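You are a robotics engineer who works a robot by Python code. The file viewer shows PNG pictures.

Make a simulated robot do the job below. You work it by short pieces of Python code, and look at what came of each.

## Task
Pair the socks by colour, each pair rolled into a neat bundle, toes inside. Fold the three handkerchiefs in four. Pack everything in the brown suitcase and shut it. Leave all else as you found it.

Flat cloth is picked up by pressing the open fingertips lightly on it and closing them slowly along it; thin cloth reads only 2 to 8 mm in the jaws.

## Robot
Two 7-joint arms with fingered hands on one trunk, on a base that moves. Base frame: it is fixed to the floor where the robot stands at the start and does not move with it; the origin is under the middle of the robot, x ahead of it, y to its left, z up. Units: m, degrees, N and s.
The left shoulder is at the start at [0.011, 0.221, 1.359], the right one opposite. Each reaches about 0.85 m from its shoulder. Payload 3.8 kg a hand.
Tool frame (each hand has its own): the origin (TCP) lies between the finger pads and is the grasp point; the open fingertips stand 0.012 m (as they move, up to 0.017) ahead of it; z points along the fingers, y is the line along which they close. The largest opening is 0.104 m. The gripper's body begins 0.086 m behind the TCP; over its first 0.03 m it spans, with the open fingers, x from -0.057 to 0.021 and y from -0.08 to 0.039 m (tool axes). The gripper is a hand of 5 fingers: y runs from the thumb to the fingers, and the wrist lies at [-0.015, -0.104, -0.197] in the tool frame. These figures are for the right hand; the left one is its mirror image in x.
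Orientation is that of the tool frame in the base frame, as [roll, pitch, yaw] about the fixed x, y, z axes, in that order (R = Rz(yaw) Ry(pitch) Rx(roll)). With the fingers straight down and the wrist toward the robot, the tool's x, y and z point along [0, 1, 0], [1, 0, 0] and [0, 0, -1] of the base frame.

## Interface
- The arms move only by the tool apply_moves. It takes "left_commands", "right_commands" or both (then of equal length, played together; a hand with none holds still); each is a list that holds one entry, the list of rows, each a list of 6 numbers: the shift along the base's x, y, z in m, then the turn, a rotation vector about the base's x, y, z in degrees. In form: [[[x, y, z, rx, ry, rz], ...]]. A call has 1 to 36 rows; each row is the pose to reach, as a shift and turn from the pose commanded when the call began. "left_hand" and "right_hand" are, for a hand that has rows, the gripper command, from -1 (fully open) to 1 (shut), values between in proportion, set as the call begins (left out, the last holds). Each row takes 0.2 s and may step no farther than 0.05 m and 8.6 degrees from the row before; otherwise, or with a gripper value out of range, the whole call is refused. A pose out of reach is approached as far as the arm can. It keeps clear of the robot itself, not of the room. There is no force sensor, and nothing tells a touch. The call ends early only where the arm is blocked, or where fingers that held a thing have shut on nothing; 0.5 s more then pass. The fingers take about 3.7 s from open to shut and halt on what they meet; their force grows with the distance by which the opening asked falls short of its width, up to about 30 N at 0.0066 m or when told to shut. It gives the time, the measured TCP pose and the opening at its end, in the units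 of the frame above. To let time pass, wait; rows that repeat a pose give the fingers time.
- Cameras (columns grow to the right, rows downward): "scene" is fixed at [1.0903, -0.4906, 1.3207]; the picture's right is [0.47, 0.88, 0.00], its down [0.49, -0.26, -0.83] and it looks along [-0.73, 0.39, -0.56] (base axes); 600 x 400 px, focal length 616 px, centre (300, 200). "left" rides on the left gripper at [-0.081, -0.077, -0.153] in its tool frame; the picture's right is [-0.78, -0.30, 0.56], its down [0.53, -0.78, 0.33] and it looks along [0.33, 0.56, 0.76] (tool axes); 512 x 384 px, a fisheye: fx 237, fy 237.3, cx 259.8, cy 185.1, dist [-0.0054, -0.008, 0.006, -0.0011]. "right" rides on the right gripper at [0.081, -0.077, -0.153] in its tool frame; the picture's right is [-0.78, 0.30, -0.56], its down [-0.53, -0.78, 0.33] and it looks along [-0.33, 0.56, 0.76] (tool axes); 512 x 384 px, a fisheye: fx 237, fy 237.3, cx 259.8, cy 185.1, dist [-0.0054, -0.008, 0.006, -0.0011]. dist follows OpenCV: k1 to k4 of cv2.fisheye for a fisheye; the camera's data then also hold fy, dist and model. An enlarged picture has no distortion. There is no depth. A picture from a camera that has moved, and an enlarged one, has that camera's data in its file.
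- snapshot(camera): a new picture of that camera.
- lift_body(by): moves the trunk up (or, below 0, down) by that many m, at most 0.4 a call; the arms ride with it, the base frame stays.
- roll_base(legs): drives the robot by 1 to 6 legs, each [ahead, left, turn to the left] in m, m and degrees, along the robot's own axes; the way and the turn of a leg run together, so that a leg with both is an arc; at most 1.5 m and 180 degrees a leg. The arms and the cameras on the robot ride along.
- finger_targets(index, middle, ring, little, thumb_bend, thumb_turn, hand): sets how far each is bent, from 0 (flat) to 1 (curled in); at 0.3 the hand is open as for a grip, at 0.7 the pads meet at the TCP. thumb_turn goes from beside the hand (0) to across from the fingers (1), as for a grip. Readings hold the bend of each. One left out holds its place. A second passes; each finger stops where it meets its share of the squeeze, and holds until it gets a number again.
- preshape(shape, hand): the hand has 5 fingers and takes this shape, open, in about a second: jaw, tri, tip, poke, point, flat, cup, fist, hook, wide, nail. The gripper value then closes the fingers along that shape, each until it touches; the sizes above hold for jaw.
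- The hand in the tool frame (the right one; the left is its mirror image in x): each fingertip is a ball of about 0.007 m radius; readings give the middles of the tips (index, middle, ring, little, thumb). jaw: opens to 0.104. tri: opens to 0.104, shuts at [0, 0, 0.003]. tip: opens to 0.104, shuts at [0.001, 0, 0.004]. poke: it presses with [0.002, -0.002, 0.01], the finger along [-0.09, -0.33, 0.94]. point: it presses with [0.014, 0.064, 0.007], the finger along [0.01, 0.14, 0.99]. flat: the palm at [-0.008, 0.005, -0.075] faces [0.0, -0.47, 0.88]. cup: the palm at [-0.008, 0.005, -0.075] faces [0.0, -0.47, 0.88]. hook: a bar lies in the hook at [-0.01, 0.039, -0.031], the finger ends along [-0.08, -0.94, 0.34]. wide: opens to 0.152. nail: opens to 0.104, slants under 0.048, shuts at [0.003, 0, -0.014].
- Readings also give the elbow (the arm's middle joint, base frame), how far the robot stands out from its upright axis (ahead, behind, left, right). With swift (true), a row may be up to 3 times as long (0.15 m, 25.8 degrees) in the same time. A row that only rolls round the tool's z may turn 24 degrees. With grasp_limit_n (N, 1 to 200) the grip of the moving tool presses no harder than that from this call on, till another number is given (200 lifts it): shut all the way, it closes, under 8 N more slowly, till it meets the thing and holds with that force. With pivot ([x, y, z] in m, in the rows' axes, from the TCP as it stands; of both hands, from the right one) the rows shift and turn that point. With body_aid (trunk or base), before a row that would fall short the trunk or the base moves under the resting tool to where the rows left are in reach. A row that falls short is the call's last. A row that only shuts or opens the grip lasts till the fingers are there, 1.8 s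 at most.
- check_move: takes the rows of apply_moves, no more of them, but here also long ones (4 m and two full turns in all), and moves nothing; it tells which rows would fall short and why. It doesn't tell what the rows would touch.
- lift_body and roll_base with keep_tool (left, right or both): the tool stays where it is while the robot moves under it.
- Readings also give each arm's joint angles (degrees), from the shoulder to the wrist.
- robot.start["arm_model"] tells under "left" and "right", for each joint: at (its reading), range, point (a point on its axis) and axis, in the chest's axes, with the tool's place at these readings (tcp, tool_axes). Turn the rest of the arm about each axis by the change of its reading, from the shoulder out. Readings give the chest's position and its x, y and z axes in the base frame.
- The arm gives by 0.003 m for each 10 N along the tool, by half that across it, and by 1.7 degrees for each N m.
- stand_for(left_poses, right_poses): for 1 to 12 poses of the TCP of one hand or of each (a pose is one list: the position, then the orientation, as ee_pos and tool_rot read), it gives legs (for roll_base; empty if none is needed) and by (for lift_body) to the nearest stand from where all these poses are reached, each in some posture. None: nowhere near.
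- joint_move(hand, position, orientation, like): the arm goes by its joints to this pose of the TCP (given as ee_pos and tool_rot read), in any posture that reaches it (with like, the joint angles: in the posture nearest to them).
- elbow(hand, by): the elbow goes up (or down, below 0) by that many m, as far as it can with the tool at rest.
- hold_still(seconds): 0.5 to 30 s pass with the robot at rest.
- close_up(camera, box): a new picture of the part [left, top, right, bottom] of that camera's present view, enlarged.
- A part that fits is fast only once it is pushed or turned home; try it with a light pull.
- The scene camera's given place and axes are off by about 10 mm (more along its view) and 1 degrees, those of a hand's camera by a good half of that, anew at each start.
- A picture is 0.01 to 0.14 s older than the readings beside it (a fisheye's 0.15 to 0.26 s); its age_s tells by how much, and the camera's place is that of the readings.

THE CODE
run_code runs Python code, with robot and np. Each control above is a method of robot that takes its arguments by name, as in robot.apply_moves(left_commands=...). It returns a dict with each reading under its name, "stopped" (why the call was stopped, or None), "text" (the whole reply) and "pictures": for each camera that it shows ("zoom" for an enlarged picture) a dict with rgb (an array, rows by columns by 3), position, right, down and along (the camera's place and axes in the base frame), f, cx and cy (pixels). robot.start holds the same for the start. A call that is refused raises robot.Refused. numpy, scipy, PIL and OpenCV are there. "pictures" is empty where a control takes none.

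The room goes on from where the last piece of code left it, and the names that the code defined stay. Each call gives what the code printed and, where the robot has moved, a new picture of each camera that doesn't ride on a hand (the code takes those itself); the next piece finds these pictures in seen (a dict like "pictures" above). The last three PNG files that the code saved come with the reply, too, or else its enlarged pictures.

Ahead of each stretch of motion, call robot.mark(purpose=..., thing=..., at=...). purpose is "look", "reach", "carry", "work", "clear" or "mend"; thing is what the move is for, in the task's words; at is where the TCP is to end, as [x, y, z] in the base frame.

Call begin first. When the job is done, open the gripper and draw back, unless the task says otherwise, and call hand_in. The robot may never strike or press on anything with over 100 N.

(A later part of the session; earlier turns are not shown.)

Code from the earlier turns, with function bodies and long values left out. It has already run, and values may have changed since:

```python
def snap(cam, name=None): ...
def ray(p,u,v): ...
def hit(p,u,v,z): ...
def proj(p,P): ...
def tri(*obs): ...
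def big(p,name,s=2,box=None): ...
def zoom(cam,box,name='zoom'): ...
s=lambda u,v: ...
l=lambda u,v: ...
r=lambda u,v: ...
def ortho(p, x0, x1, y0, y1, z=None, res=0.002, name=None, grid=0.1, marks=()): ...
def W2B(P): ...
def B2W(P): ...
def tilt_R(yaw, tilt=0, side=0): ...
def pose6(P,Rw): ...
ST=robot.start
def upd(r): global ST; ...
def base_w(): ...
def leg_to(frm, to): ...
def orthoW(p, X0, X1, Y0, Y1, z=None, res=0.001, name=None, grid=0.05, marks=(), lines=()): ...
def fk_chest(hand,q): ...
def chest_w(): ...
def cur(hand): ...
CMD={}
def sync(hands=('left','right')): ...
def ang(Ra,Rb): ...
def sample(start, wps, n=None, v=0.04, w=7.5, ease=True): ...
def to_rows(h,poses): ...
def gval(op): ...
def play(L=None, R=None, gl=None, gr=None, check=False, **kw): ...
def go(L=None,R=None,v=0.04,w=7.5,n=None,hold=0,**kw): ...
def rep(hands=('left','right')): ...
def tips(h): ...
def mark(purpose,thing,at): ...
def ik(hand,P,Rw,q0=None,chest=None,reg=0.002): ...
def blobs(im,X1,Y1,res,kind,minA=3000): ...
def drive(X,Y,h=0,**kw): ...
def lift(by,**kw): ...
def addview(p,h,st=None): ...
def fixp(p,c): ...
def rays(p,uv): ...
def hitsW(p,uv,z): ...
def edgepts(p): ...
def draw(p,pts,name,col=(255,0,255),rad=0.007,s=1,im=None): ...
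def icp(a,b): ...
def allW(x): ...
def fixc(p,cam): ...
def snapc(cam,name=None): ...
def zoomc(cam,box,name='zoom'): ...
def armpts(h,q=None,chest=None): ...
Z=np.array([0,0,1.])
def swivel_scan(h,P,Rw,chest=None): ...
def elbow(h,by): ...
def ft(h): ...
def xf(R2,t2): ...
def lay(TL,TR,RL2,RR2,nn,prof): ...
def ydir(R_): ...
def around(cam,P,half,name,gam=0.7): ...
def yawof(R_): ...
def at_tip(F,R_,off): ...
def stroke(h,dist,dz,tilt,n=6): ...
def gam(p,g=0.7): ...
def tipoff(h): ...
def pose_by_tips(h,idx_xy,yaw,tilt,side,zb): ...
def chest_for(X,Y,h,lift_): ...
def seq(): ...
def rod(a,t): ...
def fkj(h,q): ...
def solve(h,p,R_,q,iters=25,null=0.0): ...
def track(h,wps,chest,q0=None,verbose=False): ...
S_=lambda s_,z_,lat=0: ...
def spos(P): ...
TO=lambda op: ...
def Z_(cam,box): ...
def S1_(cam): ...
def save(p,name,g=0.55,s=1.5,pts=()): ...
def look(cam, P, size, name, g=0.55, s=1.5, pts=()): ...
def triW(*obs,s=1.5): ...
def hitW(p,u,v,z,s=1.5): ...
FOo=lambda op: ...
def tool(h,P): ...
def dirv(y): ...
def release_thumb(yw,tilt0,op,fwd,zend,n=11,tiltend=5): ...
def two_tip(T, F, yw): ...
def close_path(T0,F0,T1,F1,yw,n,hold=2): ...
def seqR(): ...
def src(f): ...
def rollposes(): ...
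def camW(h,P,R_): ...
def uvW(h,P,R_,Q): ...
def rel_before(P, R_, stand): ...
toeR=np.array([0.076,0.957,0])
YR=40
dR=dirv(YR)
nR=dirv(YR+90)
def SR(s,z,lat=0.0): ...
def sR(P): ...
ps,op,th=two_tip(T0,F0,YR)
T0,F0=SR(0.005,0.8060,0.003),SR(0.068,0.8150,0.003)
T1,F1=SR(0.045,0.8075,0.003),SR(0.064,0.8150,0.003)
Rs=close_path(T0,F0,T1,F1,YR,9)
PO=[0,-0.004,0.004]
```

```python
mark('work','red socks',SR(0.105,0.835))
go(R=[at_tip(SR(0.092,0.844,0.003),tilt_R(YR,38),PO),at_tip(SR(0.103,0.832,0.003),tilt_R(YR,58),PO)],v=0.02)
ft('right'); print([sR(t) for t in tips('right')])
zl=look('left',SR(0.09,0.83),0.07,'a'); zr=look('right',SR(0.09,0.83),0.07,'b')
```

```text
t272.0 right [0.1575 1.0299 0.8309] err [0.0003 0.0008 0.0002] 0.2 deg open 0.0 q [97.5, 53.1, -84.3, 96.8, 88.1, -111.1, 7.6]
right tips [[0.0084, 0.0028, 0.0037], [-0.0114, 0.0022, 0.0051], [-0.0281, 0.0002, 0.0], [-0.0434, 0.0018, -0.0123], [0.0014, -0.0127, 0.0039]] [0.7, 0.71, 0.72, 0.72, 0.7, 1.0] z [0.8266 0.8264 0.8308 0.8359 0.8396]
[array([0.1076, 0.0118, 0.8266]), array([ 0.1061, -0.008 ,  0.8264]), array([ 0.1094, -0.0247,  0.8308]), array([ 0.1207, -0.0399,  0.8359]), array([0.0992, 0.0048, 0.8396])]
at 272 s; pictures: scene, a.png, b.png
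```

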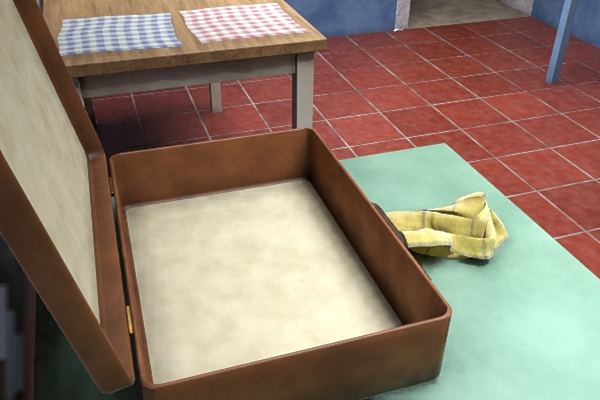

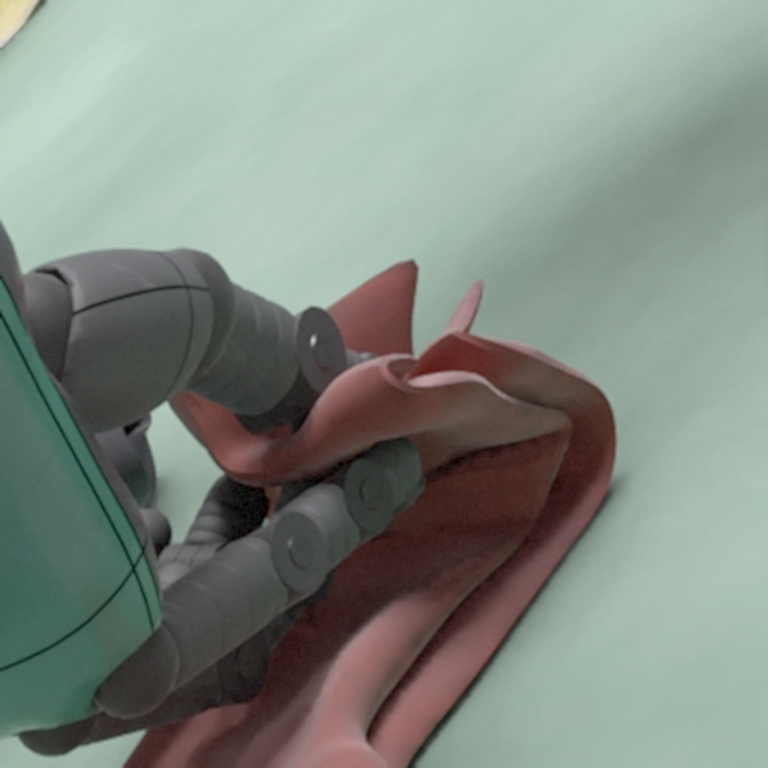

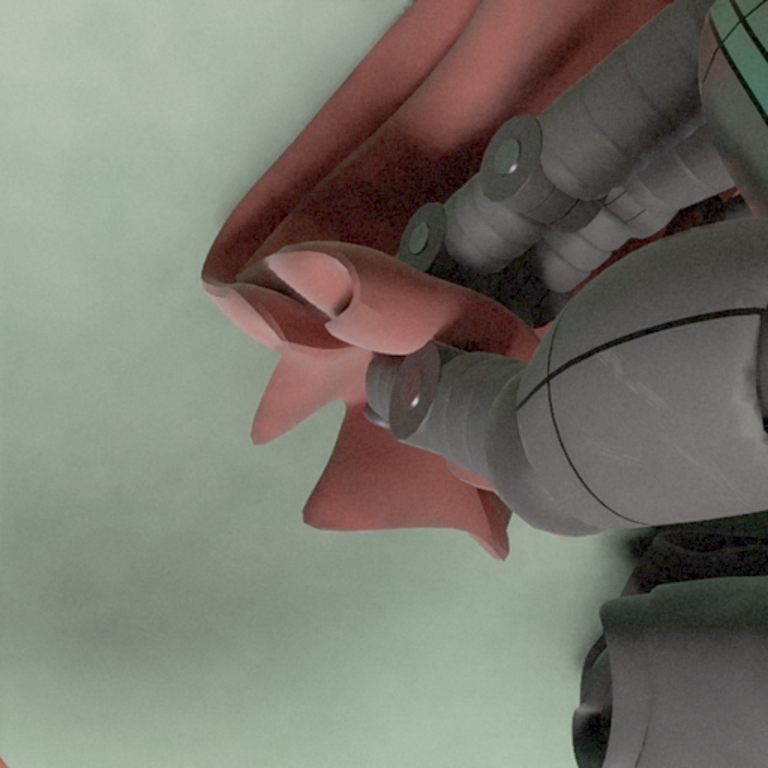

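```python
print(ST['time_s'],cur('right')[0],CMD['right'][0])
Rs=release_thumb(YR,58,0.055,0.016,0.824)
# fingertip heights along the release
for i,(P,R_) in enumerate(Rs):
    op=min(0.055,0.028*0.2*(i+1)); print(sR(P+R_@FOo(op)),sR(P+R_@TO(op)))
```

```text
272.0 [0.1575 1.0299 0.8309] [0.1572 1.029  0.8307]
[0.1156 0.0048 0.8199] [0.1032 0.0048 0.8364]
[0.123  0.0048 0.8184] [0.1045 0.0048 0.8369]
[0.1308 0.0048 0.8175] [0.1056 0.0048 0.837 ]
[0.1382 0.0048 0.8166] [0.1066 0.0048 0.8366]
[0.1457 0.0048 0.8164] [0.1074 0.0048 0.8359]
[0.1531 0.0048 0.8161] [0.1083 0.0048 0.8348]
[0.1602 0.0048 0.8155] [0.109  0.0048 0.8334]
[0.1673 0.0048 0.8153] [0.1098 0.0048 0.8316]
[0.1744 0.0048 0.8154] [0.1105 0.0048 0.8295]
[0.1808 0.0048 0.8159] [0.1117 0.0048 0.827 ]
[0.1849 0.0048 0.8169] [0.1152 0.0048 0.824 ]
at 272 s; pictures: none, as the robot has not moved
```

```python
Rs=release_thumb(YR,58,0.055,0.014,0.822,tiltend=0)
Rs=[(P+Z*0.003,R_) for P,R_ in Rs]
mark('clear','red socks',Rs[-1][0])
play(R=Rs,gr=gval(0.055),grasp_limit_n=200)
ft('right'); print([sR(t) for t in tips('right')])
zl=look('left',SR(0.11,0.82),0.08,'a'); zr=look('right',SR(0.11,0.82),0.08,'b')
pR=S1_('right')
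im=orthoW(gam(pR,0.6),0.0,0.30,0.85,1.25,z=0.82,res=0.0005,name='c',grid=0.025,marks=[SR(s,0) for s in (0.05,0.075,0.1,0.125,0.15)])
```

```text
t274.5 right [0.1867 1.0567 0.8283] err [-0.0001  0.0004  0.0003] 0.1 deg open 0.0539 q [85.7, 88.9, -74.7, 126.3, 86.5, -50.0, 1.5]
right tips [[0.0065, 0.0339, 0.0041], [-0.0107, 0.0348, 0.0036], [-0.0266, 0.0346, 0.0], [-0.0432, 0.0374, -0.0128], [0.0001, -0.0352, 0.0025]] [0.49, 0.49, 0.49, 0.49, 0.49, 1.0] z [0.8242 0.8247 0.8283 0.841  0.8258]
[array([0.1827, 0.0118, 0.8242]), array([ 0.1837, -0.0054,  0.8247]), array([ 0.1835, -0.0213,  0.8283]), array([ 0.1863, -0.0379,  0.841 ]), array([0.1137, 0.0053, 0.8258])]
at 275 s; pictures: scene, a.png, b.png, c.png
```

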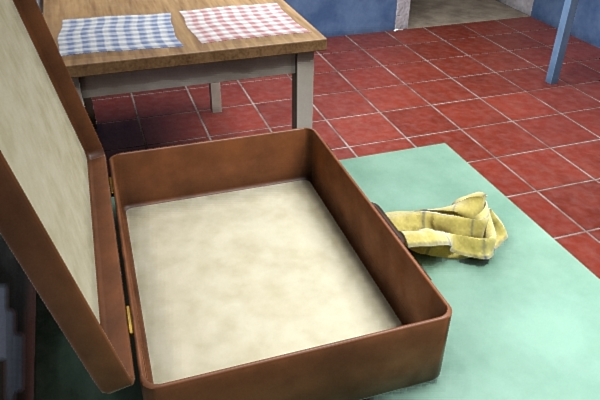

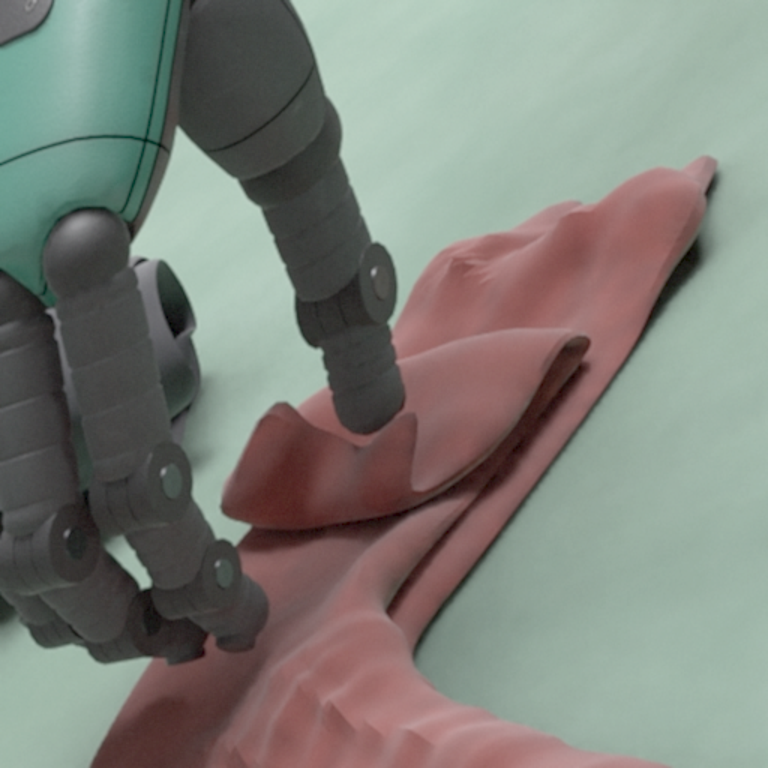

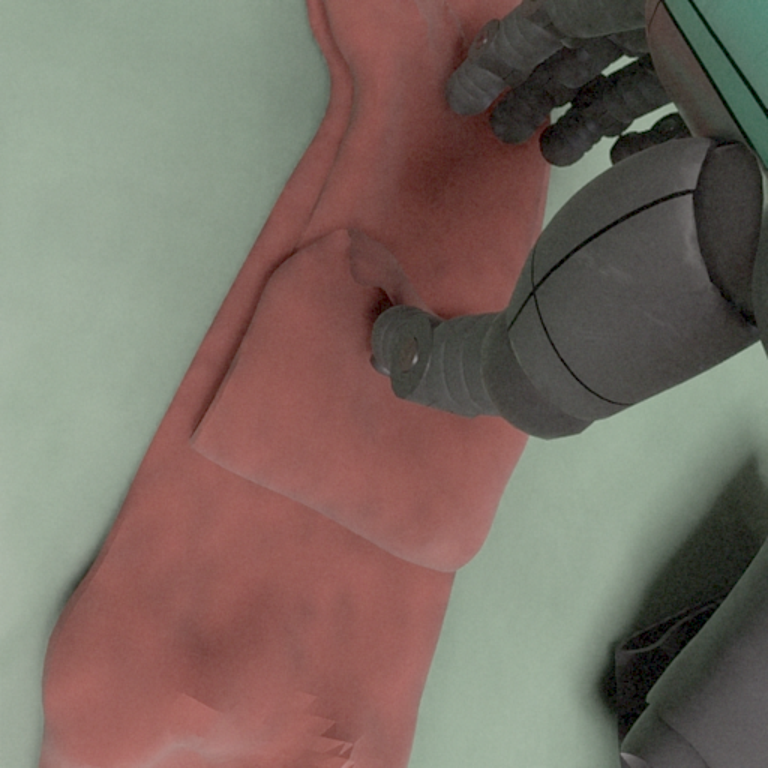

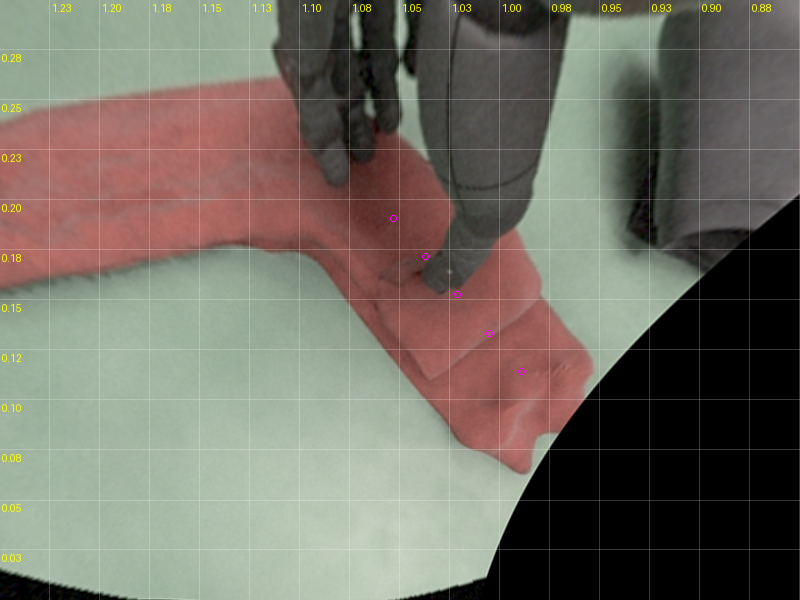

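```python
T0,F0=SR(0.018,0.8065,0.003),SR(0.100,0.8230,0.003)
ps,op,th=two_tip(T0,F0,YR); print(op,th)
P,R_=CMD['right']
mark('reach','red socks',ps[0])
go(R=[(P+Z*0.018,R_),(ps[0]+Z*0.028+dR*0.015,ps[1]),(ps[0]+Z*0.016,ps[1])],v=0.025,gr=gval(op))
print([sR(t) for t in tips('right')])
zl=look('left',SR(0.06,0.82),0.08,'a'); zr=look('right',SR(0.06,0.82),0.08,'b')
pR=S1_('right')
im=orthoW(gam(pR,0.6),0.0,0.25,0.88,1.18,z=0.805,res=0.0004,name='c',grid=0.025,marks=[SR(s,0) for s in (0,0.025,0.05,0.075,0.1,0.125,0.15)])
```

```text
0.06864358911476733 -11.377102173040889
t276.1 right [0.1191 0.9971 0.8345] err [0.0003 0.0003 0.0003] 0.2 deg open 0.0684 q [89.4, 116.8, -86.1, 136.4, 109.6, -32.6, -29.8]
[array([0.0999, 0.0098, 0.8386]), array([ 0.0996, -0.0075,  0.8387]), array([ 0.0995, -0.024 ,  0.8431]), array([ 0.0997, -0.0393,  0.8566]), array([0.0187, 0.0029, 0.8235])]
at 276 s; pictures: scene, a.png, b.png, c.png
```

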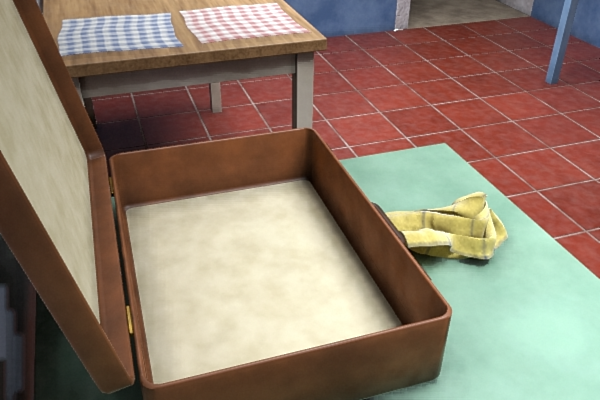

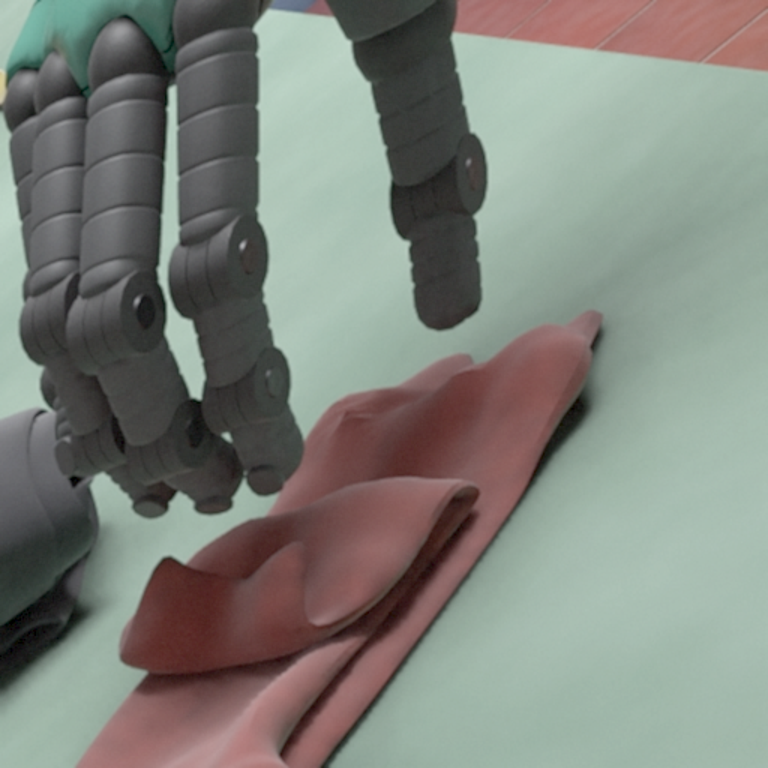

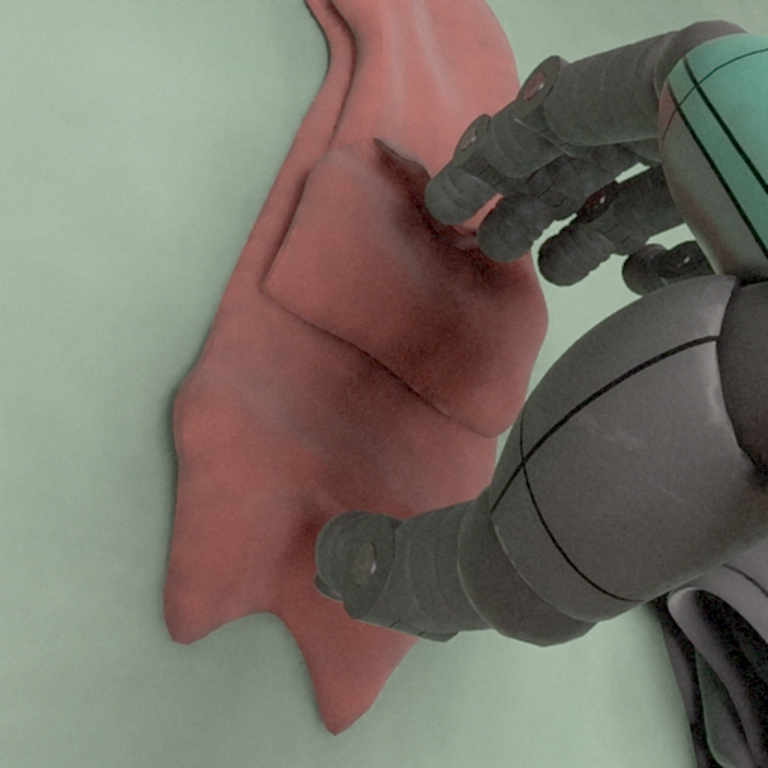

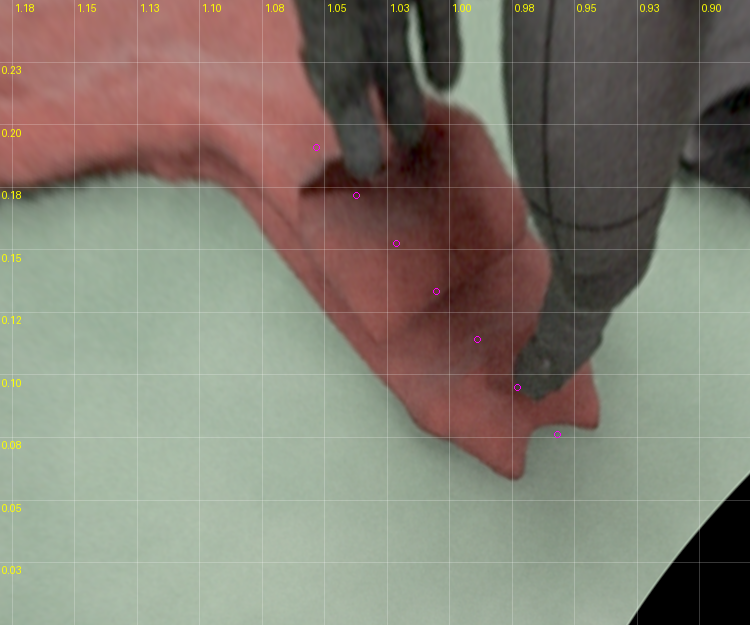

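```python
T0,F0=SR(0.014,0.8062,0.003),SR(0.100,0.8215,0.003)
ps,op,th=two_tip(T0,F0,YR); print(op,th)
go(R=[ps],v=0.012,gr=gval(op))
print([sR(t) for t in tips('right')])
T1,F1=SR(0.078,0.8075,0.003),SR(0.096,0.8190,0.003)
Rs=close_path(T0,F0,T1,F1,YR,13)
mark('work','red socks',Rs[-1][0])
play(R=Rs,gr=1,grasp_limit_n=12)
ft('right'); print([sR(t) for t in tips('right')])
zl=look('left',SR(0.08,0.82),0.07,'a'); zr=look('right',SR(0.08,0.82),0.07,'b')
```

```text
0.07235038637579125 -10.08777359359549
t276.9 right [0.1169 0.9957 0.8172] err [-0.0004  0.0001 -0.0001] 0.4 deg open 0.0722 q [87.7, 115.7, -87.6, 135.6, 108.0, -31.1, -29.9]
[array([0.0993, 0.0094, 0.8209]), array([ 0.0994, -0.0077,  0.8208]), array([ 0.099 , -0.0238,  0.826 ]), array([ 0.0944, -0.0391,  0.8366]), array([0.0141, 0.0034, 0.8067])]
t280.1 right [0.1391 1.014  0.8173] err [-0.0002  0.      0.0011] 0.3 deg open 0.0 q [114.2, 120.9, -120.6, 132.6, 138.0, -21.1, -73.5]
right tips [[0.0074, 0.0017, 0.0043], [-0.0104, 0.0024, 0.0055], [-0.0272, 0.0005, 0.0011], [-0.043, 0.0432, -0.012], [-0.0001, -0.014, 0.0028]] [0.7, 0.71, 0.72, 0.44, 0.66, 1.0] z [0.8146 0.814  0.8167 0.8508 0.8074]
[array([0.0888, 0.0105, 0.8146]), array([ 0.0899, -0.0073,  0.814 ]), array([ 0.0859, -0.0241,  0.8167]), array([ 0.1148, -0.0399,  0.8508]), array([0.0747, 0.003 , 0.8074])]
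at 280 s; pictures: scene, a.png, b.png
```

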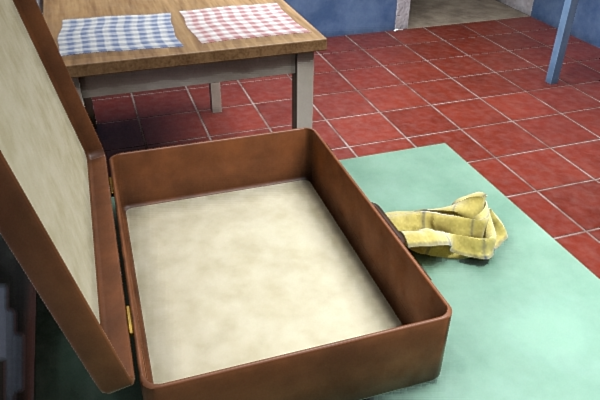

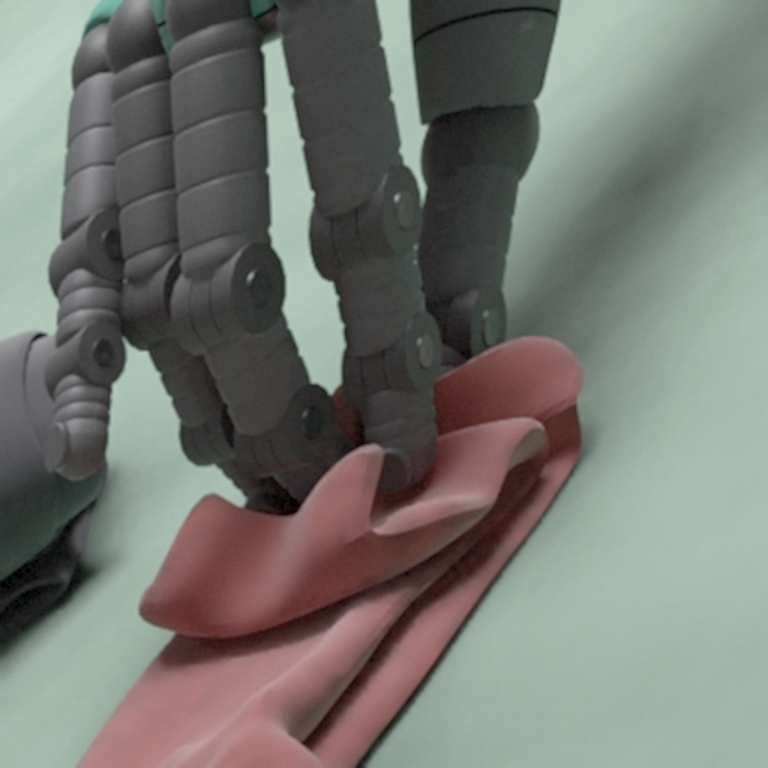

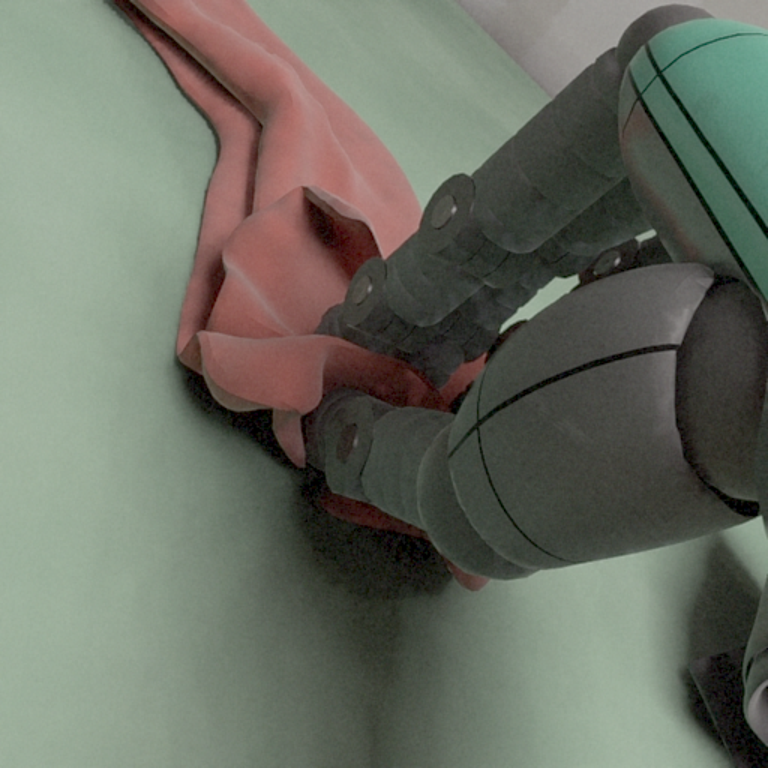

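```python
mark('work','red socks',SR(0.155,0.838))
go(R=[at_tip(SR(0.090,0.830,0.003),tilt_R(YR,-12),PO),at_tip(SR(0.115,0.850,0.003),tilt_R(YR,20),PO),at_tip(SR(0.142,0.850,0.003),tilt_R(YR,42),PO),at_tip(SR(0.157,0.838,0.003),tilt_R(YR,56),PO)],v=0.02,gr=1)
ft('right'); print([sR(t) for t in tips('right')])
zl=look('left',SR(0.14,0.83),0.07,'a'); zr=look('right',SR(0.14,0.83),0.07,'b')
```

```text
t283.3 right [0.199  1.0642 0.8369] err [ 0.0004  0.0004 -0.    ] 0.2 deg open 0.0 q [96.6, 43.5, -80.7, 85.8, 85.5, -112.1, 5.5]
right tips [[0.0068, 0.001, 0.0038], [-0.0106, 0.0012, 0.0041], [-0.0269, -0.0008, 0.0011], [-0.043, 0.0432, -0.012], [-0.0001, -0.014, 0.0028]] [0.7, 0.71, 0.72, 0.44, 0.66, 1.0] z [0.834  0.8336 0.8369 0.8077 0.847 ]
[array([0.1605, 0.0099, 0.834 ]), array([ 0.1604, -0.0075,  0.8336]), array([ 0.1618, -0.0238,  0.8369]), array([ 0.1973, -0.0397,  0.8077]), array([0.153 , 0.0029, 0.847 ])]
at 284 s; pictures: scene, a.png, b.png
```

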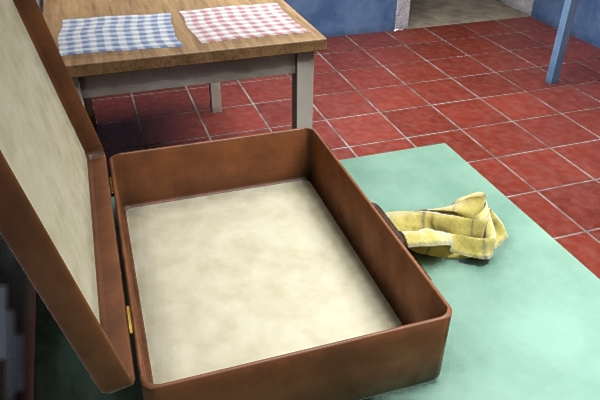

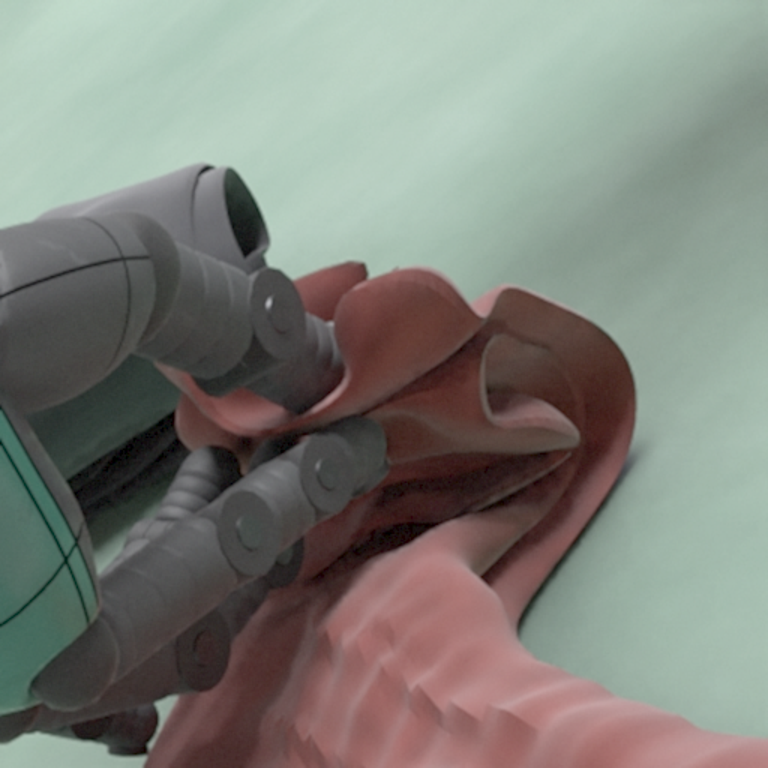

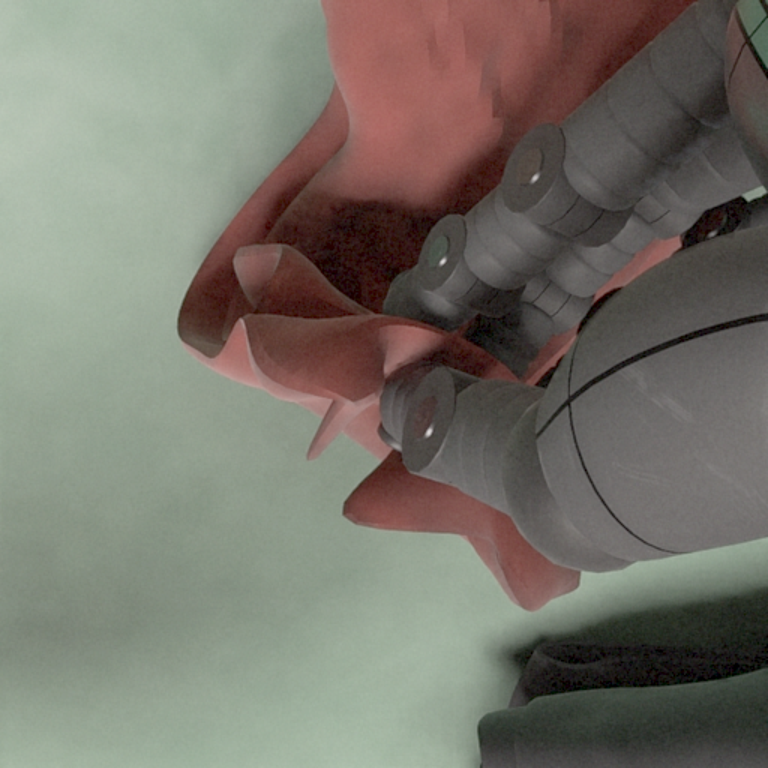

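```python
T=tips('right')[4]; y0=np.array(ST['right_fingertips'])[4,1]
Rs=[]; n=11; op=0.05
for i in range(n):
    t=(i+1)/n; th=np.interp(t,[0,0.2,0.45,1],[56,40,20,-3]); z=np.interp(t,[0,0.2,0.45,0.7,1],[T[2],0.836,0.828,0.823,0.821])
    Tp=T+dR*0.016*min(1,t*1.6); Tp[2]=z
    opi=min(op,0.028*0.2*max(0,i+1-0.8))
    Rs.append(at_tip(Tp,tilt_R(YR+8*t,th),[0,y0+(-(op/2+0.008)-y0)*opi/op,0.003]))
    P,R_=Rs[-1]; print(sR(P+R_@FOo(opi)),sR(Tp),sR(P+R_@np.array([-0.043,0.043,-0.012]))[2])
mark('work','red socks',Rs[-1][0])
play(R=Rs,gr=gval(op),grasp_limit_n=200)
print([sR(t) for t in tips('right')])
zl=look('left',SR(0.15,0.82),0.08,'a'); zr=look('right',SR(0.15,0.82),0.08,'b')
pR=S1_('right')
im=orthoW(gam(pR,0.6),0.05,0.32,0.90,1.25,z=0.82,res=0.0004,name='c',grid=0.025,marks=[SR(s,0) for s in (0.1,0.125,0.15,0.175,0.2)])
```

```text
[0.169  0.0031 0.8248] [0.1553 0.0029 0.842 ] 0.8087
[0.1771 0.0034 0.8184] [0.1576 0.0029 0.837 ] 0.8088
[0.1857 0.0039 0.815 ] [0.1599 0.0029 0.8337] 0.8114
[0.1946 0.0046 0.8132] [0.1623 0.0029 0.8308] 0.8153
[0.2034 0.0054 0.8128] [0.1646 0.0029 0.8279] 0.8197
[0.2113 0.0063 0.8123] [0.1669 0.0029 0.8261] 0.8217
[0.2189 0.0074 0.8124] [0.169  0.0029 0.8243] 0.8241
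[0.2244 0.0086 0.8136] [0.169  0.0029 0.8228] 0.8271
[0.2297 0.0099 0.8163] [0.169  0.0029 0.8222] 0.8312
[0.2334 0.0112 0.8197] [0.169  0.0029 0.8216] 0.8355
[0.2333 0.012  0.8234] [0.169  0.0029 0.821 ] 0.84
t286.2 right [0.2255 1.0933 0.8259] err [-0.      0.0011  0.0002] 0.0 deg open 0.0499 q [82.8, 78.5, -71.3, 117.9, 89.3, -49.4, -7.3]
[array([0.2332, 0.0187, 0.8243]), array([0.2361, 0.0022, 0.824 ]), array([ 0.2371, -0.0143,  0.8286]), array([ 0.2412, -0.0299,  0.8398]), array([0.1704, 0.0036, 0.8214])]
at 287 s; pictures: scene, a.png, b.png, c.png
```

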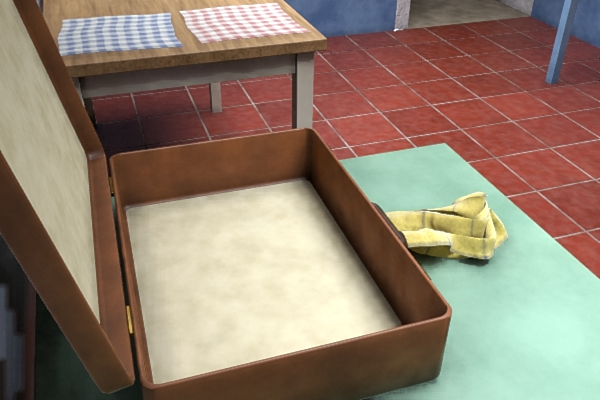

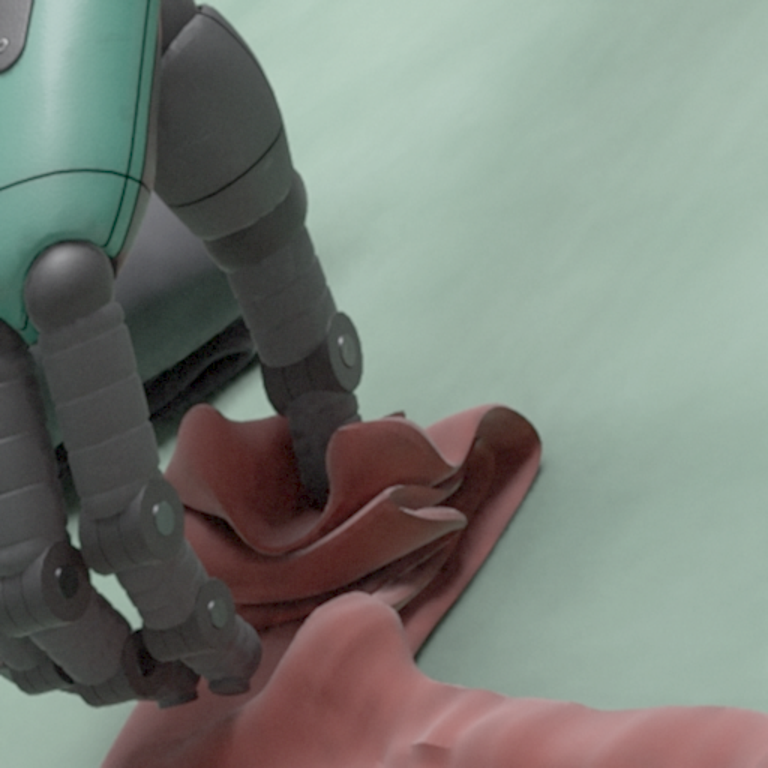

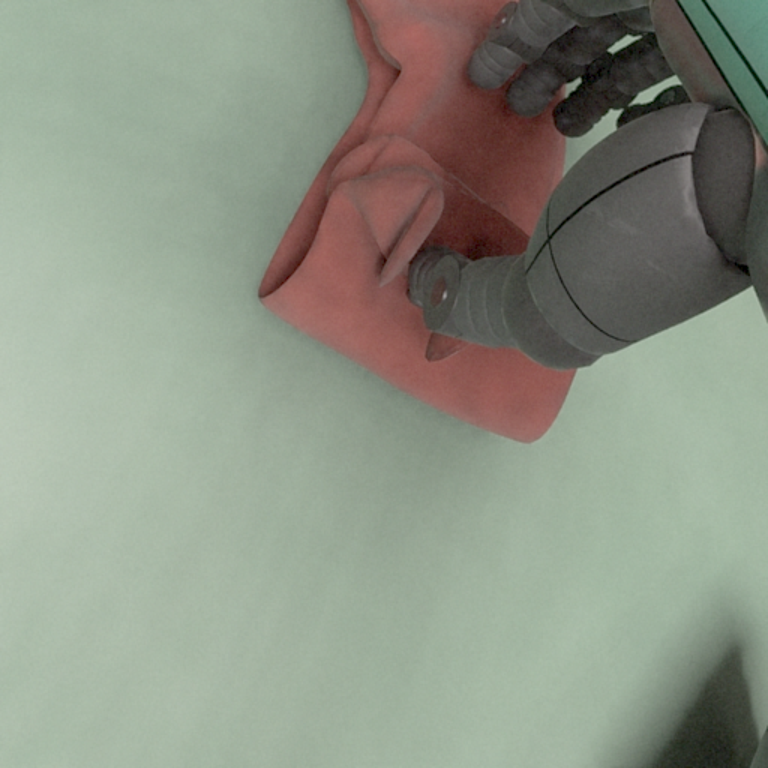

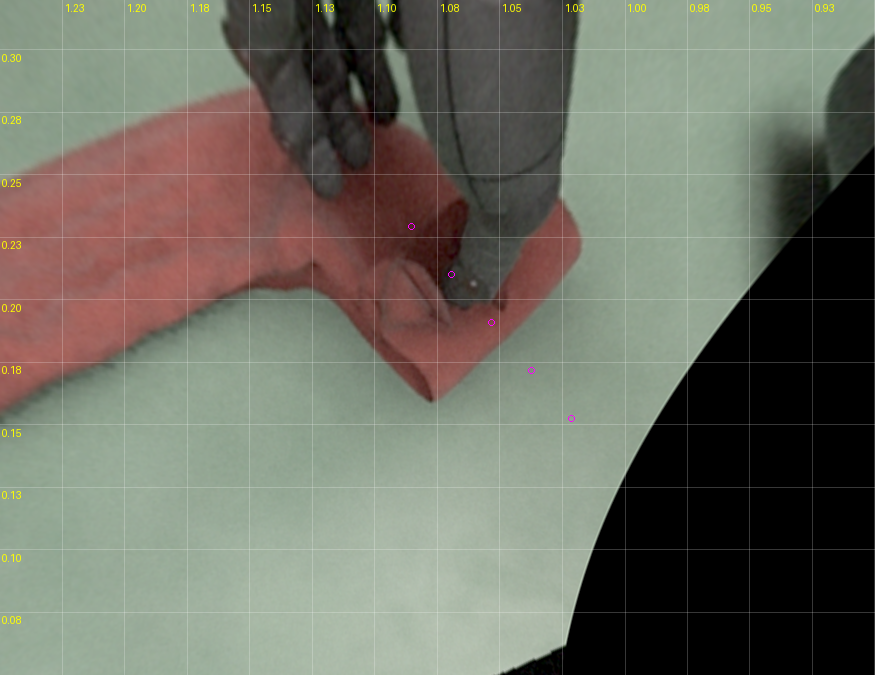

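```python
pL=S1_('left'); pR=S1_('right')
im=orthoW(gam(pL,0.6),0.08,0.36,0.98,1.38,z=0.81,res=0.0005,name='a',grid=0.025)
im=orthoW(gam(pR,0.6),0.08,0.36,0.98,1.38,z=0.81,res=0.0005,name='b',grid=0.025)
zl=look('left',[0.22,1.19,0.82],0.14,'c')
```

```text
at 287 s; pictures: a.png, b.png, c.png
```

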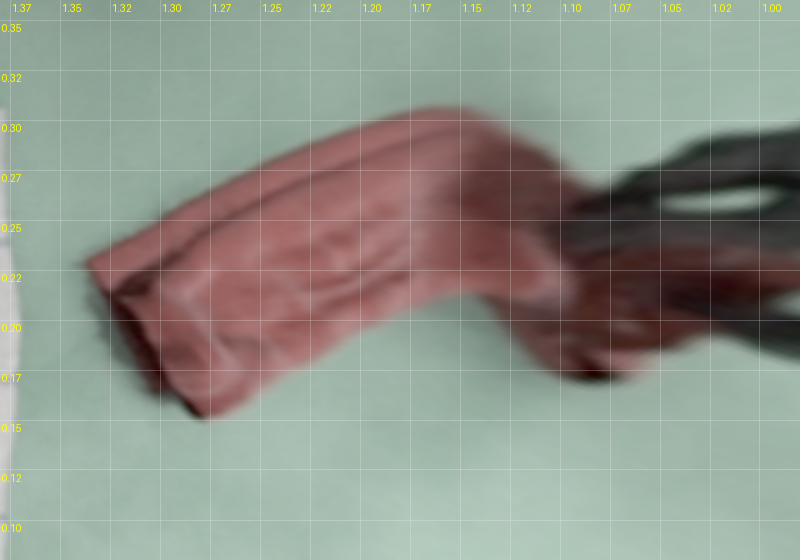

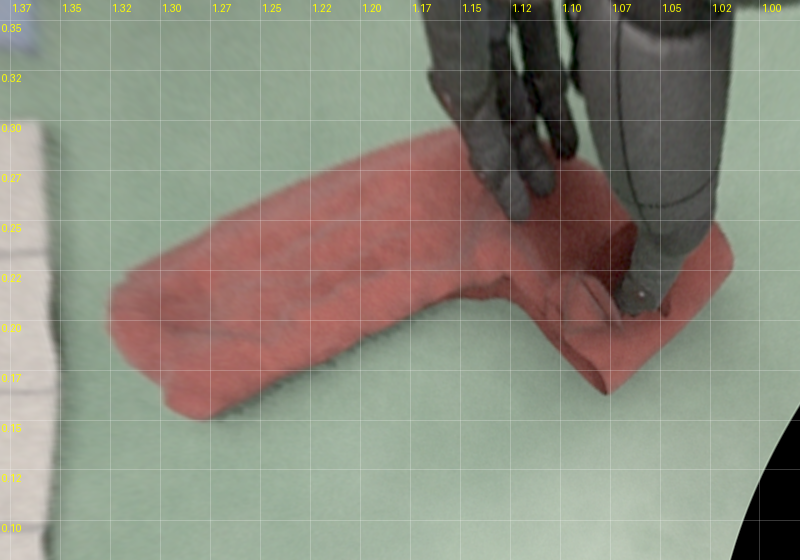

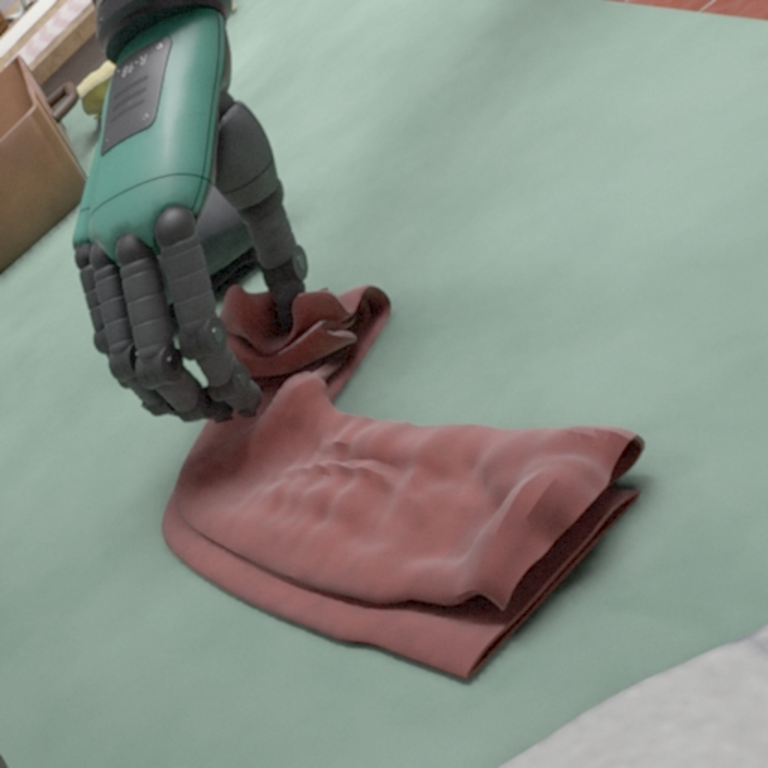

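```python
def flip_reach(E,yw,zF=0.836,wF=0.036,back=0.016,up=0.028):
    d=dirv(yw); E=np.array([E[0],E[1],0.]); T0=E-d*back+Z*0.8078; F0=E+d*wF+Z*zF
    ps,op,th=two_tip(T0,F0,yw); P,R_=CMD['right']
    Tt=tips('right')[4]; zt=max(Tt[2],zF+0.012)
    mid=at_tip(np.r_[(0.35*Tt+0.65*T0)[:2],zt+0.004],tilt_R(yw,th*0.6),TO(op))
    hi=at_tip(np.r_[T0[:2]-d[:2]*0.003,0.83],ps[1],TO(op))
    mark('reach','red socks',ps[0])
    go(R=[at_tip(np.r_[Tt[:2],zt],R_,np.array(ST['right_fingertips'])[4]),mid,hi,ps],v=0.025,gr=gval(op))
    print('op',op,'tilt',th); return T0,F0
def flip_close(T0,F0,E,yw,sT=0.010,sF=0.026,zF=0.819,lim=10):
    d=dirv(yw); E=np.array([E[0],E[1],0.]); n=int(np.ceil((np.linalg.norm(F0-T0)-0.015)/0.0056))
    Rs=close_path(T0,F0,E+d*sT+Z*0.8078,E+d*sF+Z*zF,yw,n)
    mark('work','red socks',Rs[-1][0]); play(R=Rs,gr=1,grasp_limit_n=lim); ft('right')
def views(P,sz=0.08,z=0.82,X=(0.08,0.36),Y=(0.98,1.38),marks=()):
    global zl,zr,pR,pL
    zl=look('left',P,sz,'a'); zr=look('right',P,sz,'b'); pR=S1_('right')
    orthoW(gam(pR,0.6),X[0],X[1],Y[0],Y[1],z=z,res=0.0005,name='c',grid=0.025,marks=marks)
E=(0.199,1.046); yw=48
T0,F0=flip_reach(E,yw)
views([0.21,1.06,0.82],marks=[E])
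```

```text
t288.6 right [0.2048 1.052  0.8246] err [ 0.0002 -0.0002 -0.0004] 0.2 deg open 0.0412 q [82.0, 98.2, -86.6, 122.0, 149.1, -18.8, -74.1]
op 0.04415437430993588 tilt -28.471317463617346
at 289 s; pictures: scene, a.png, b.png, c.png
```

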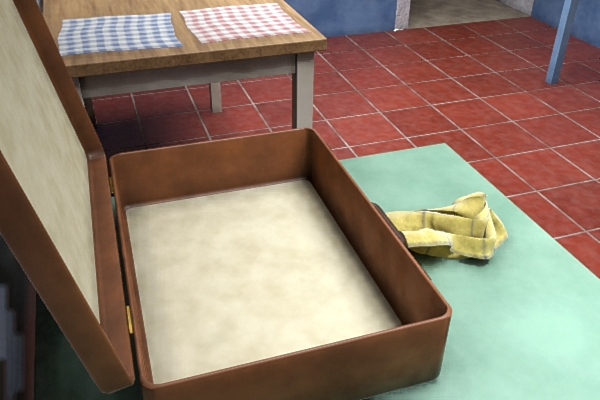

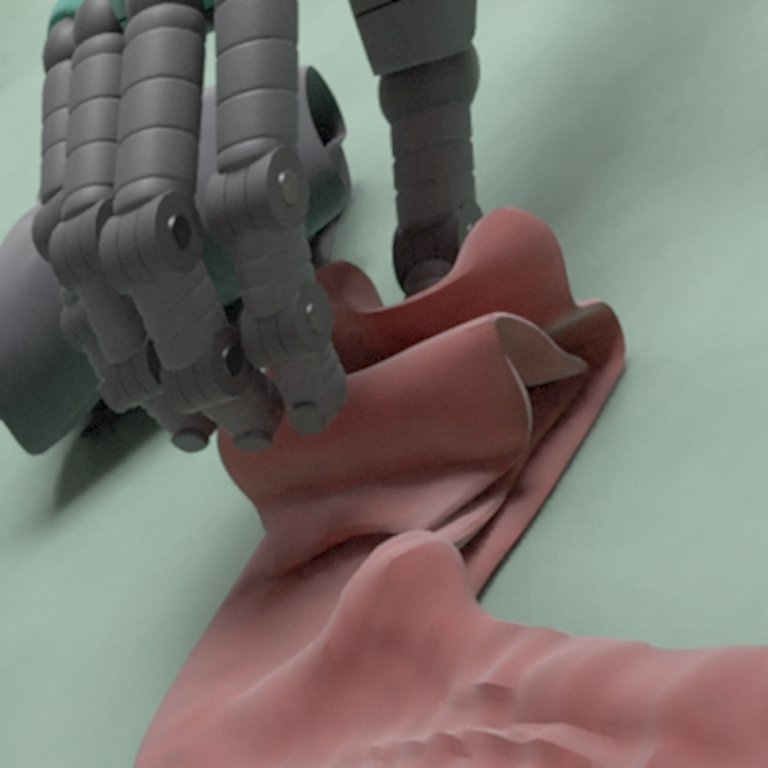

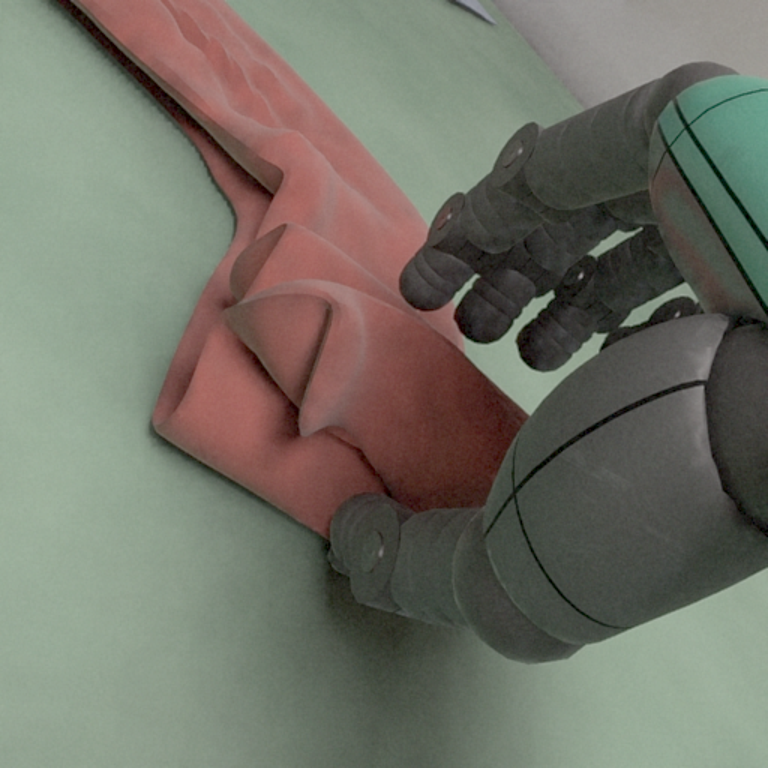

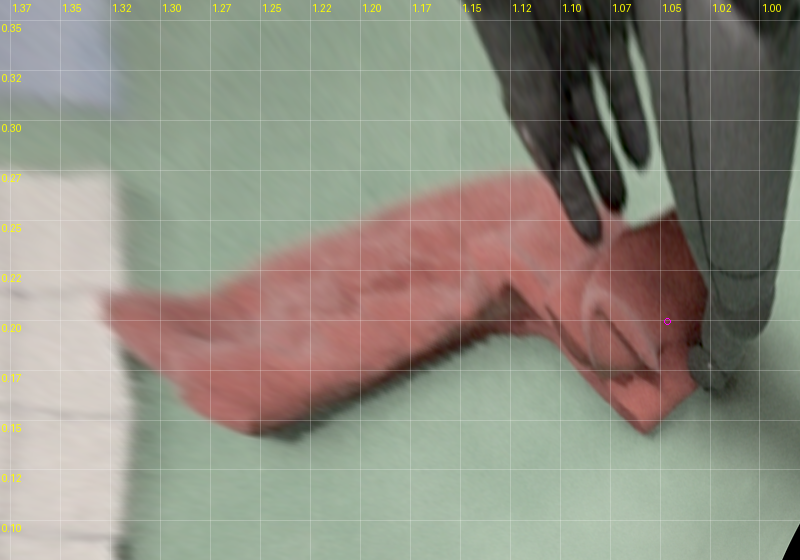

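```python
d=dirv(yw); E3=np.array([E[0],E[1],0.])
Rs=[]
for sT,sF,zF in [(-0.014,0.036,0.830),(-0.011,0.035,0.824),(-0.008,0.033,0.821),(-0.005,0.030,0.820),(-0.002,0.027,0.819),(0.001,0.024,0.819),(0.003,0.021,0.819),(0.004,0.020,0.819),(0.004,0.020,0.819),(0.004,0.020,0.819)]:
    ps,op,th=two_tip(E3+d*sT+Z*0.8082,E3+d*sF+Z*zF,yw); Rs.append(ps)
mark('work','red socks',Rs[-1][0]); play(R=Rs,gr=1,grasp_limit_n=10); ft('right')
views([0.21,1.06,0.82],marks=[E])
```

```text
t291.0 right [0.2056 1.0534 0.817 ] err [-0.0001 -0.0001  0.0005] 0.1 deg open 0.0 q [106.1, 98.6, -113.5, 120.4, 165.3, -19.4, -94.1]
right tips [[0.0061, 0.006, 0.0047], [-0.0118, 0.0056, 0.0049], [-0.0284, 0.0001, 0.0009], [-0.0416, 0.0007, -0.012], [-0.0002, -0.0112, 0.0043]] [0.67, 0.69, 0.72, 0.72, 0.7, 1.0] z [0.8165 0.8161 0.8163 0.8273 0.8072]
at 291 s; pictures: scene, a.png, b.png, c.png
```

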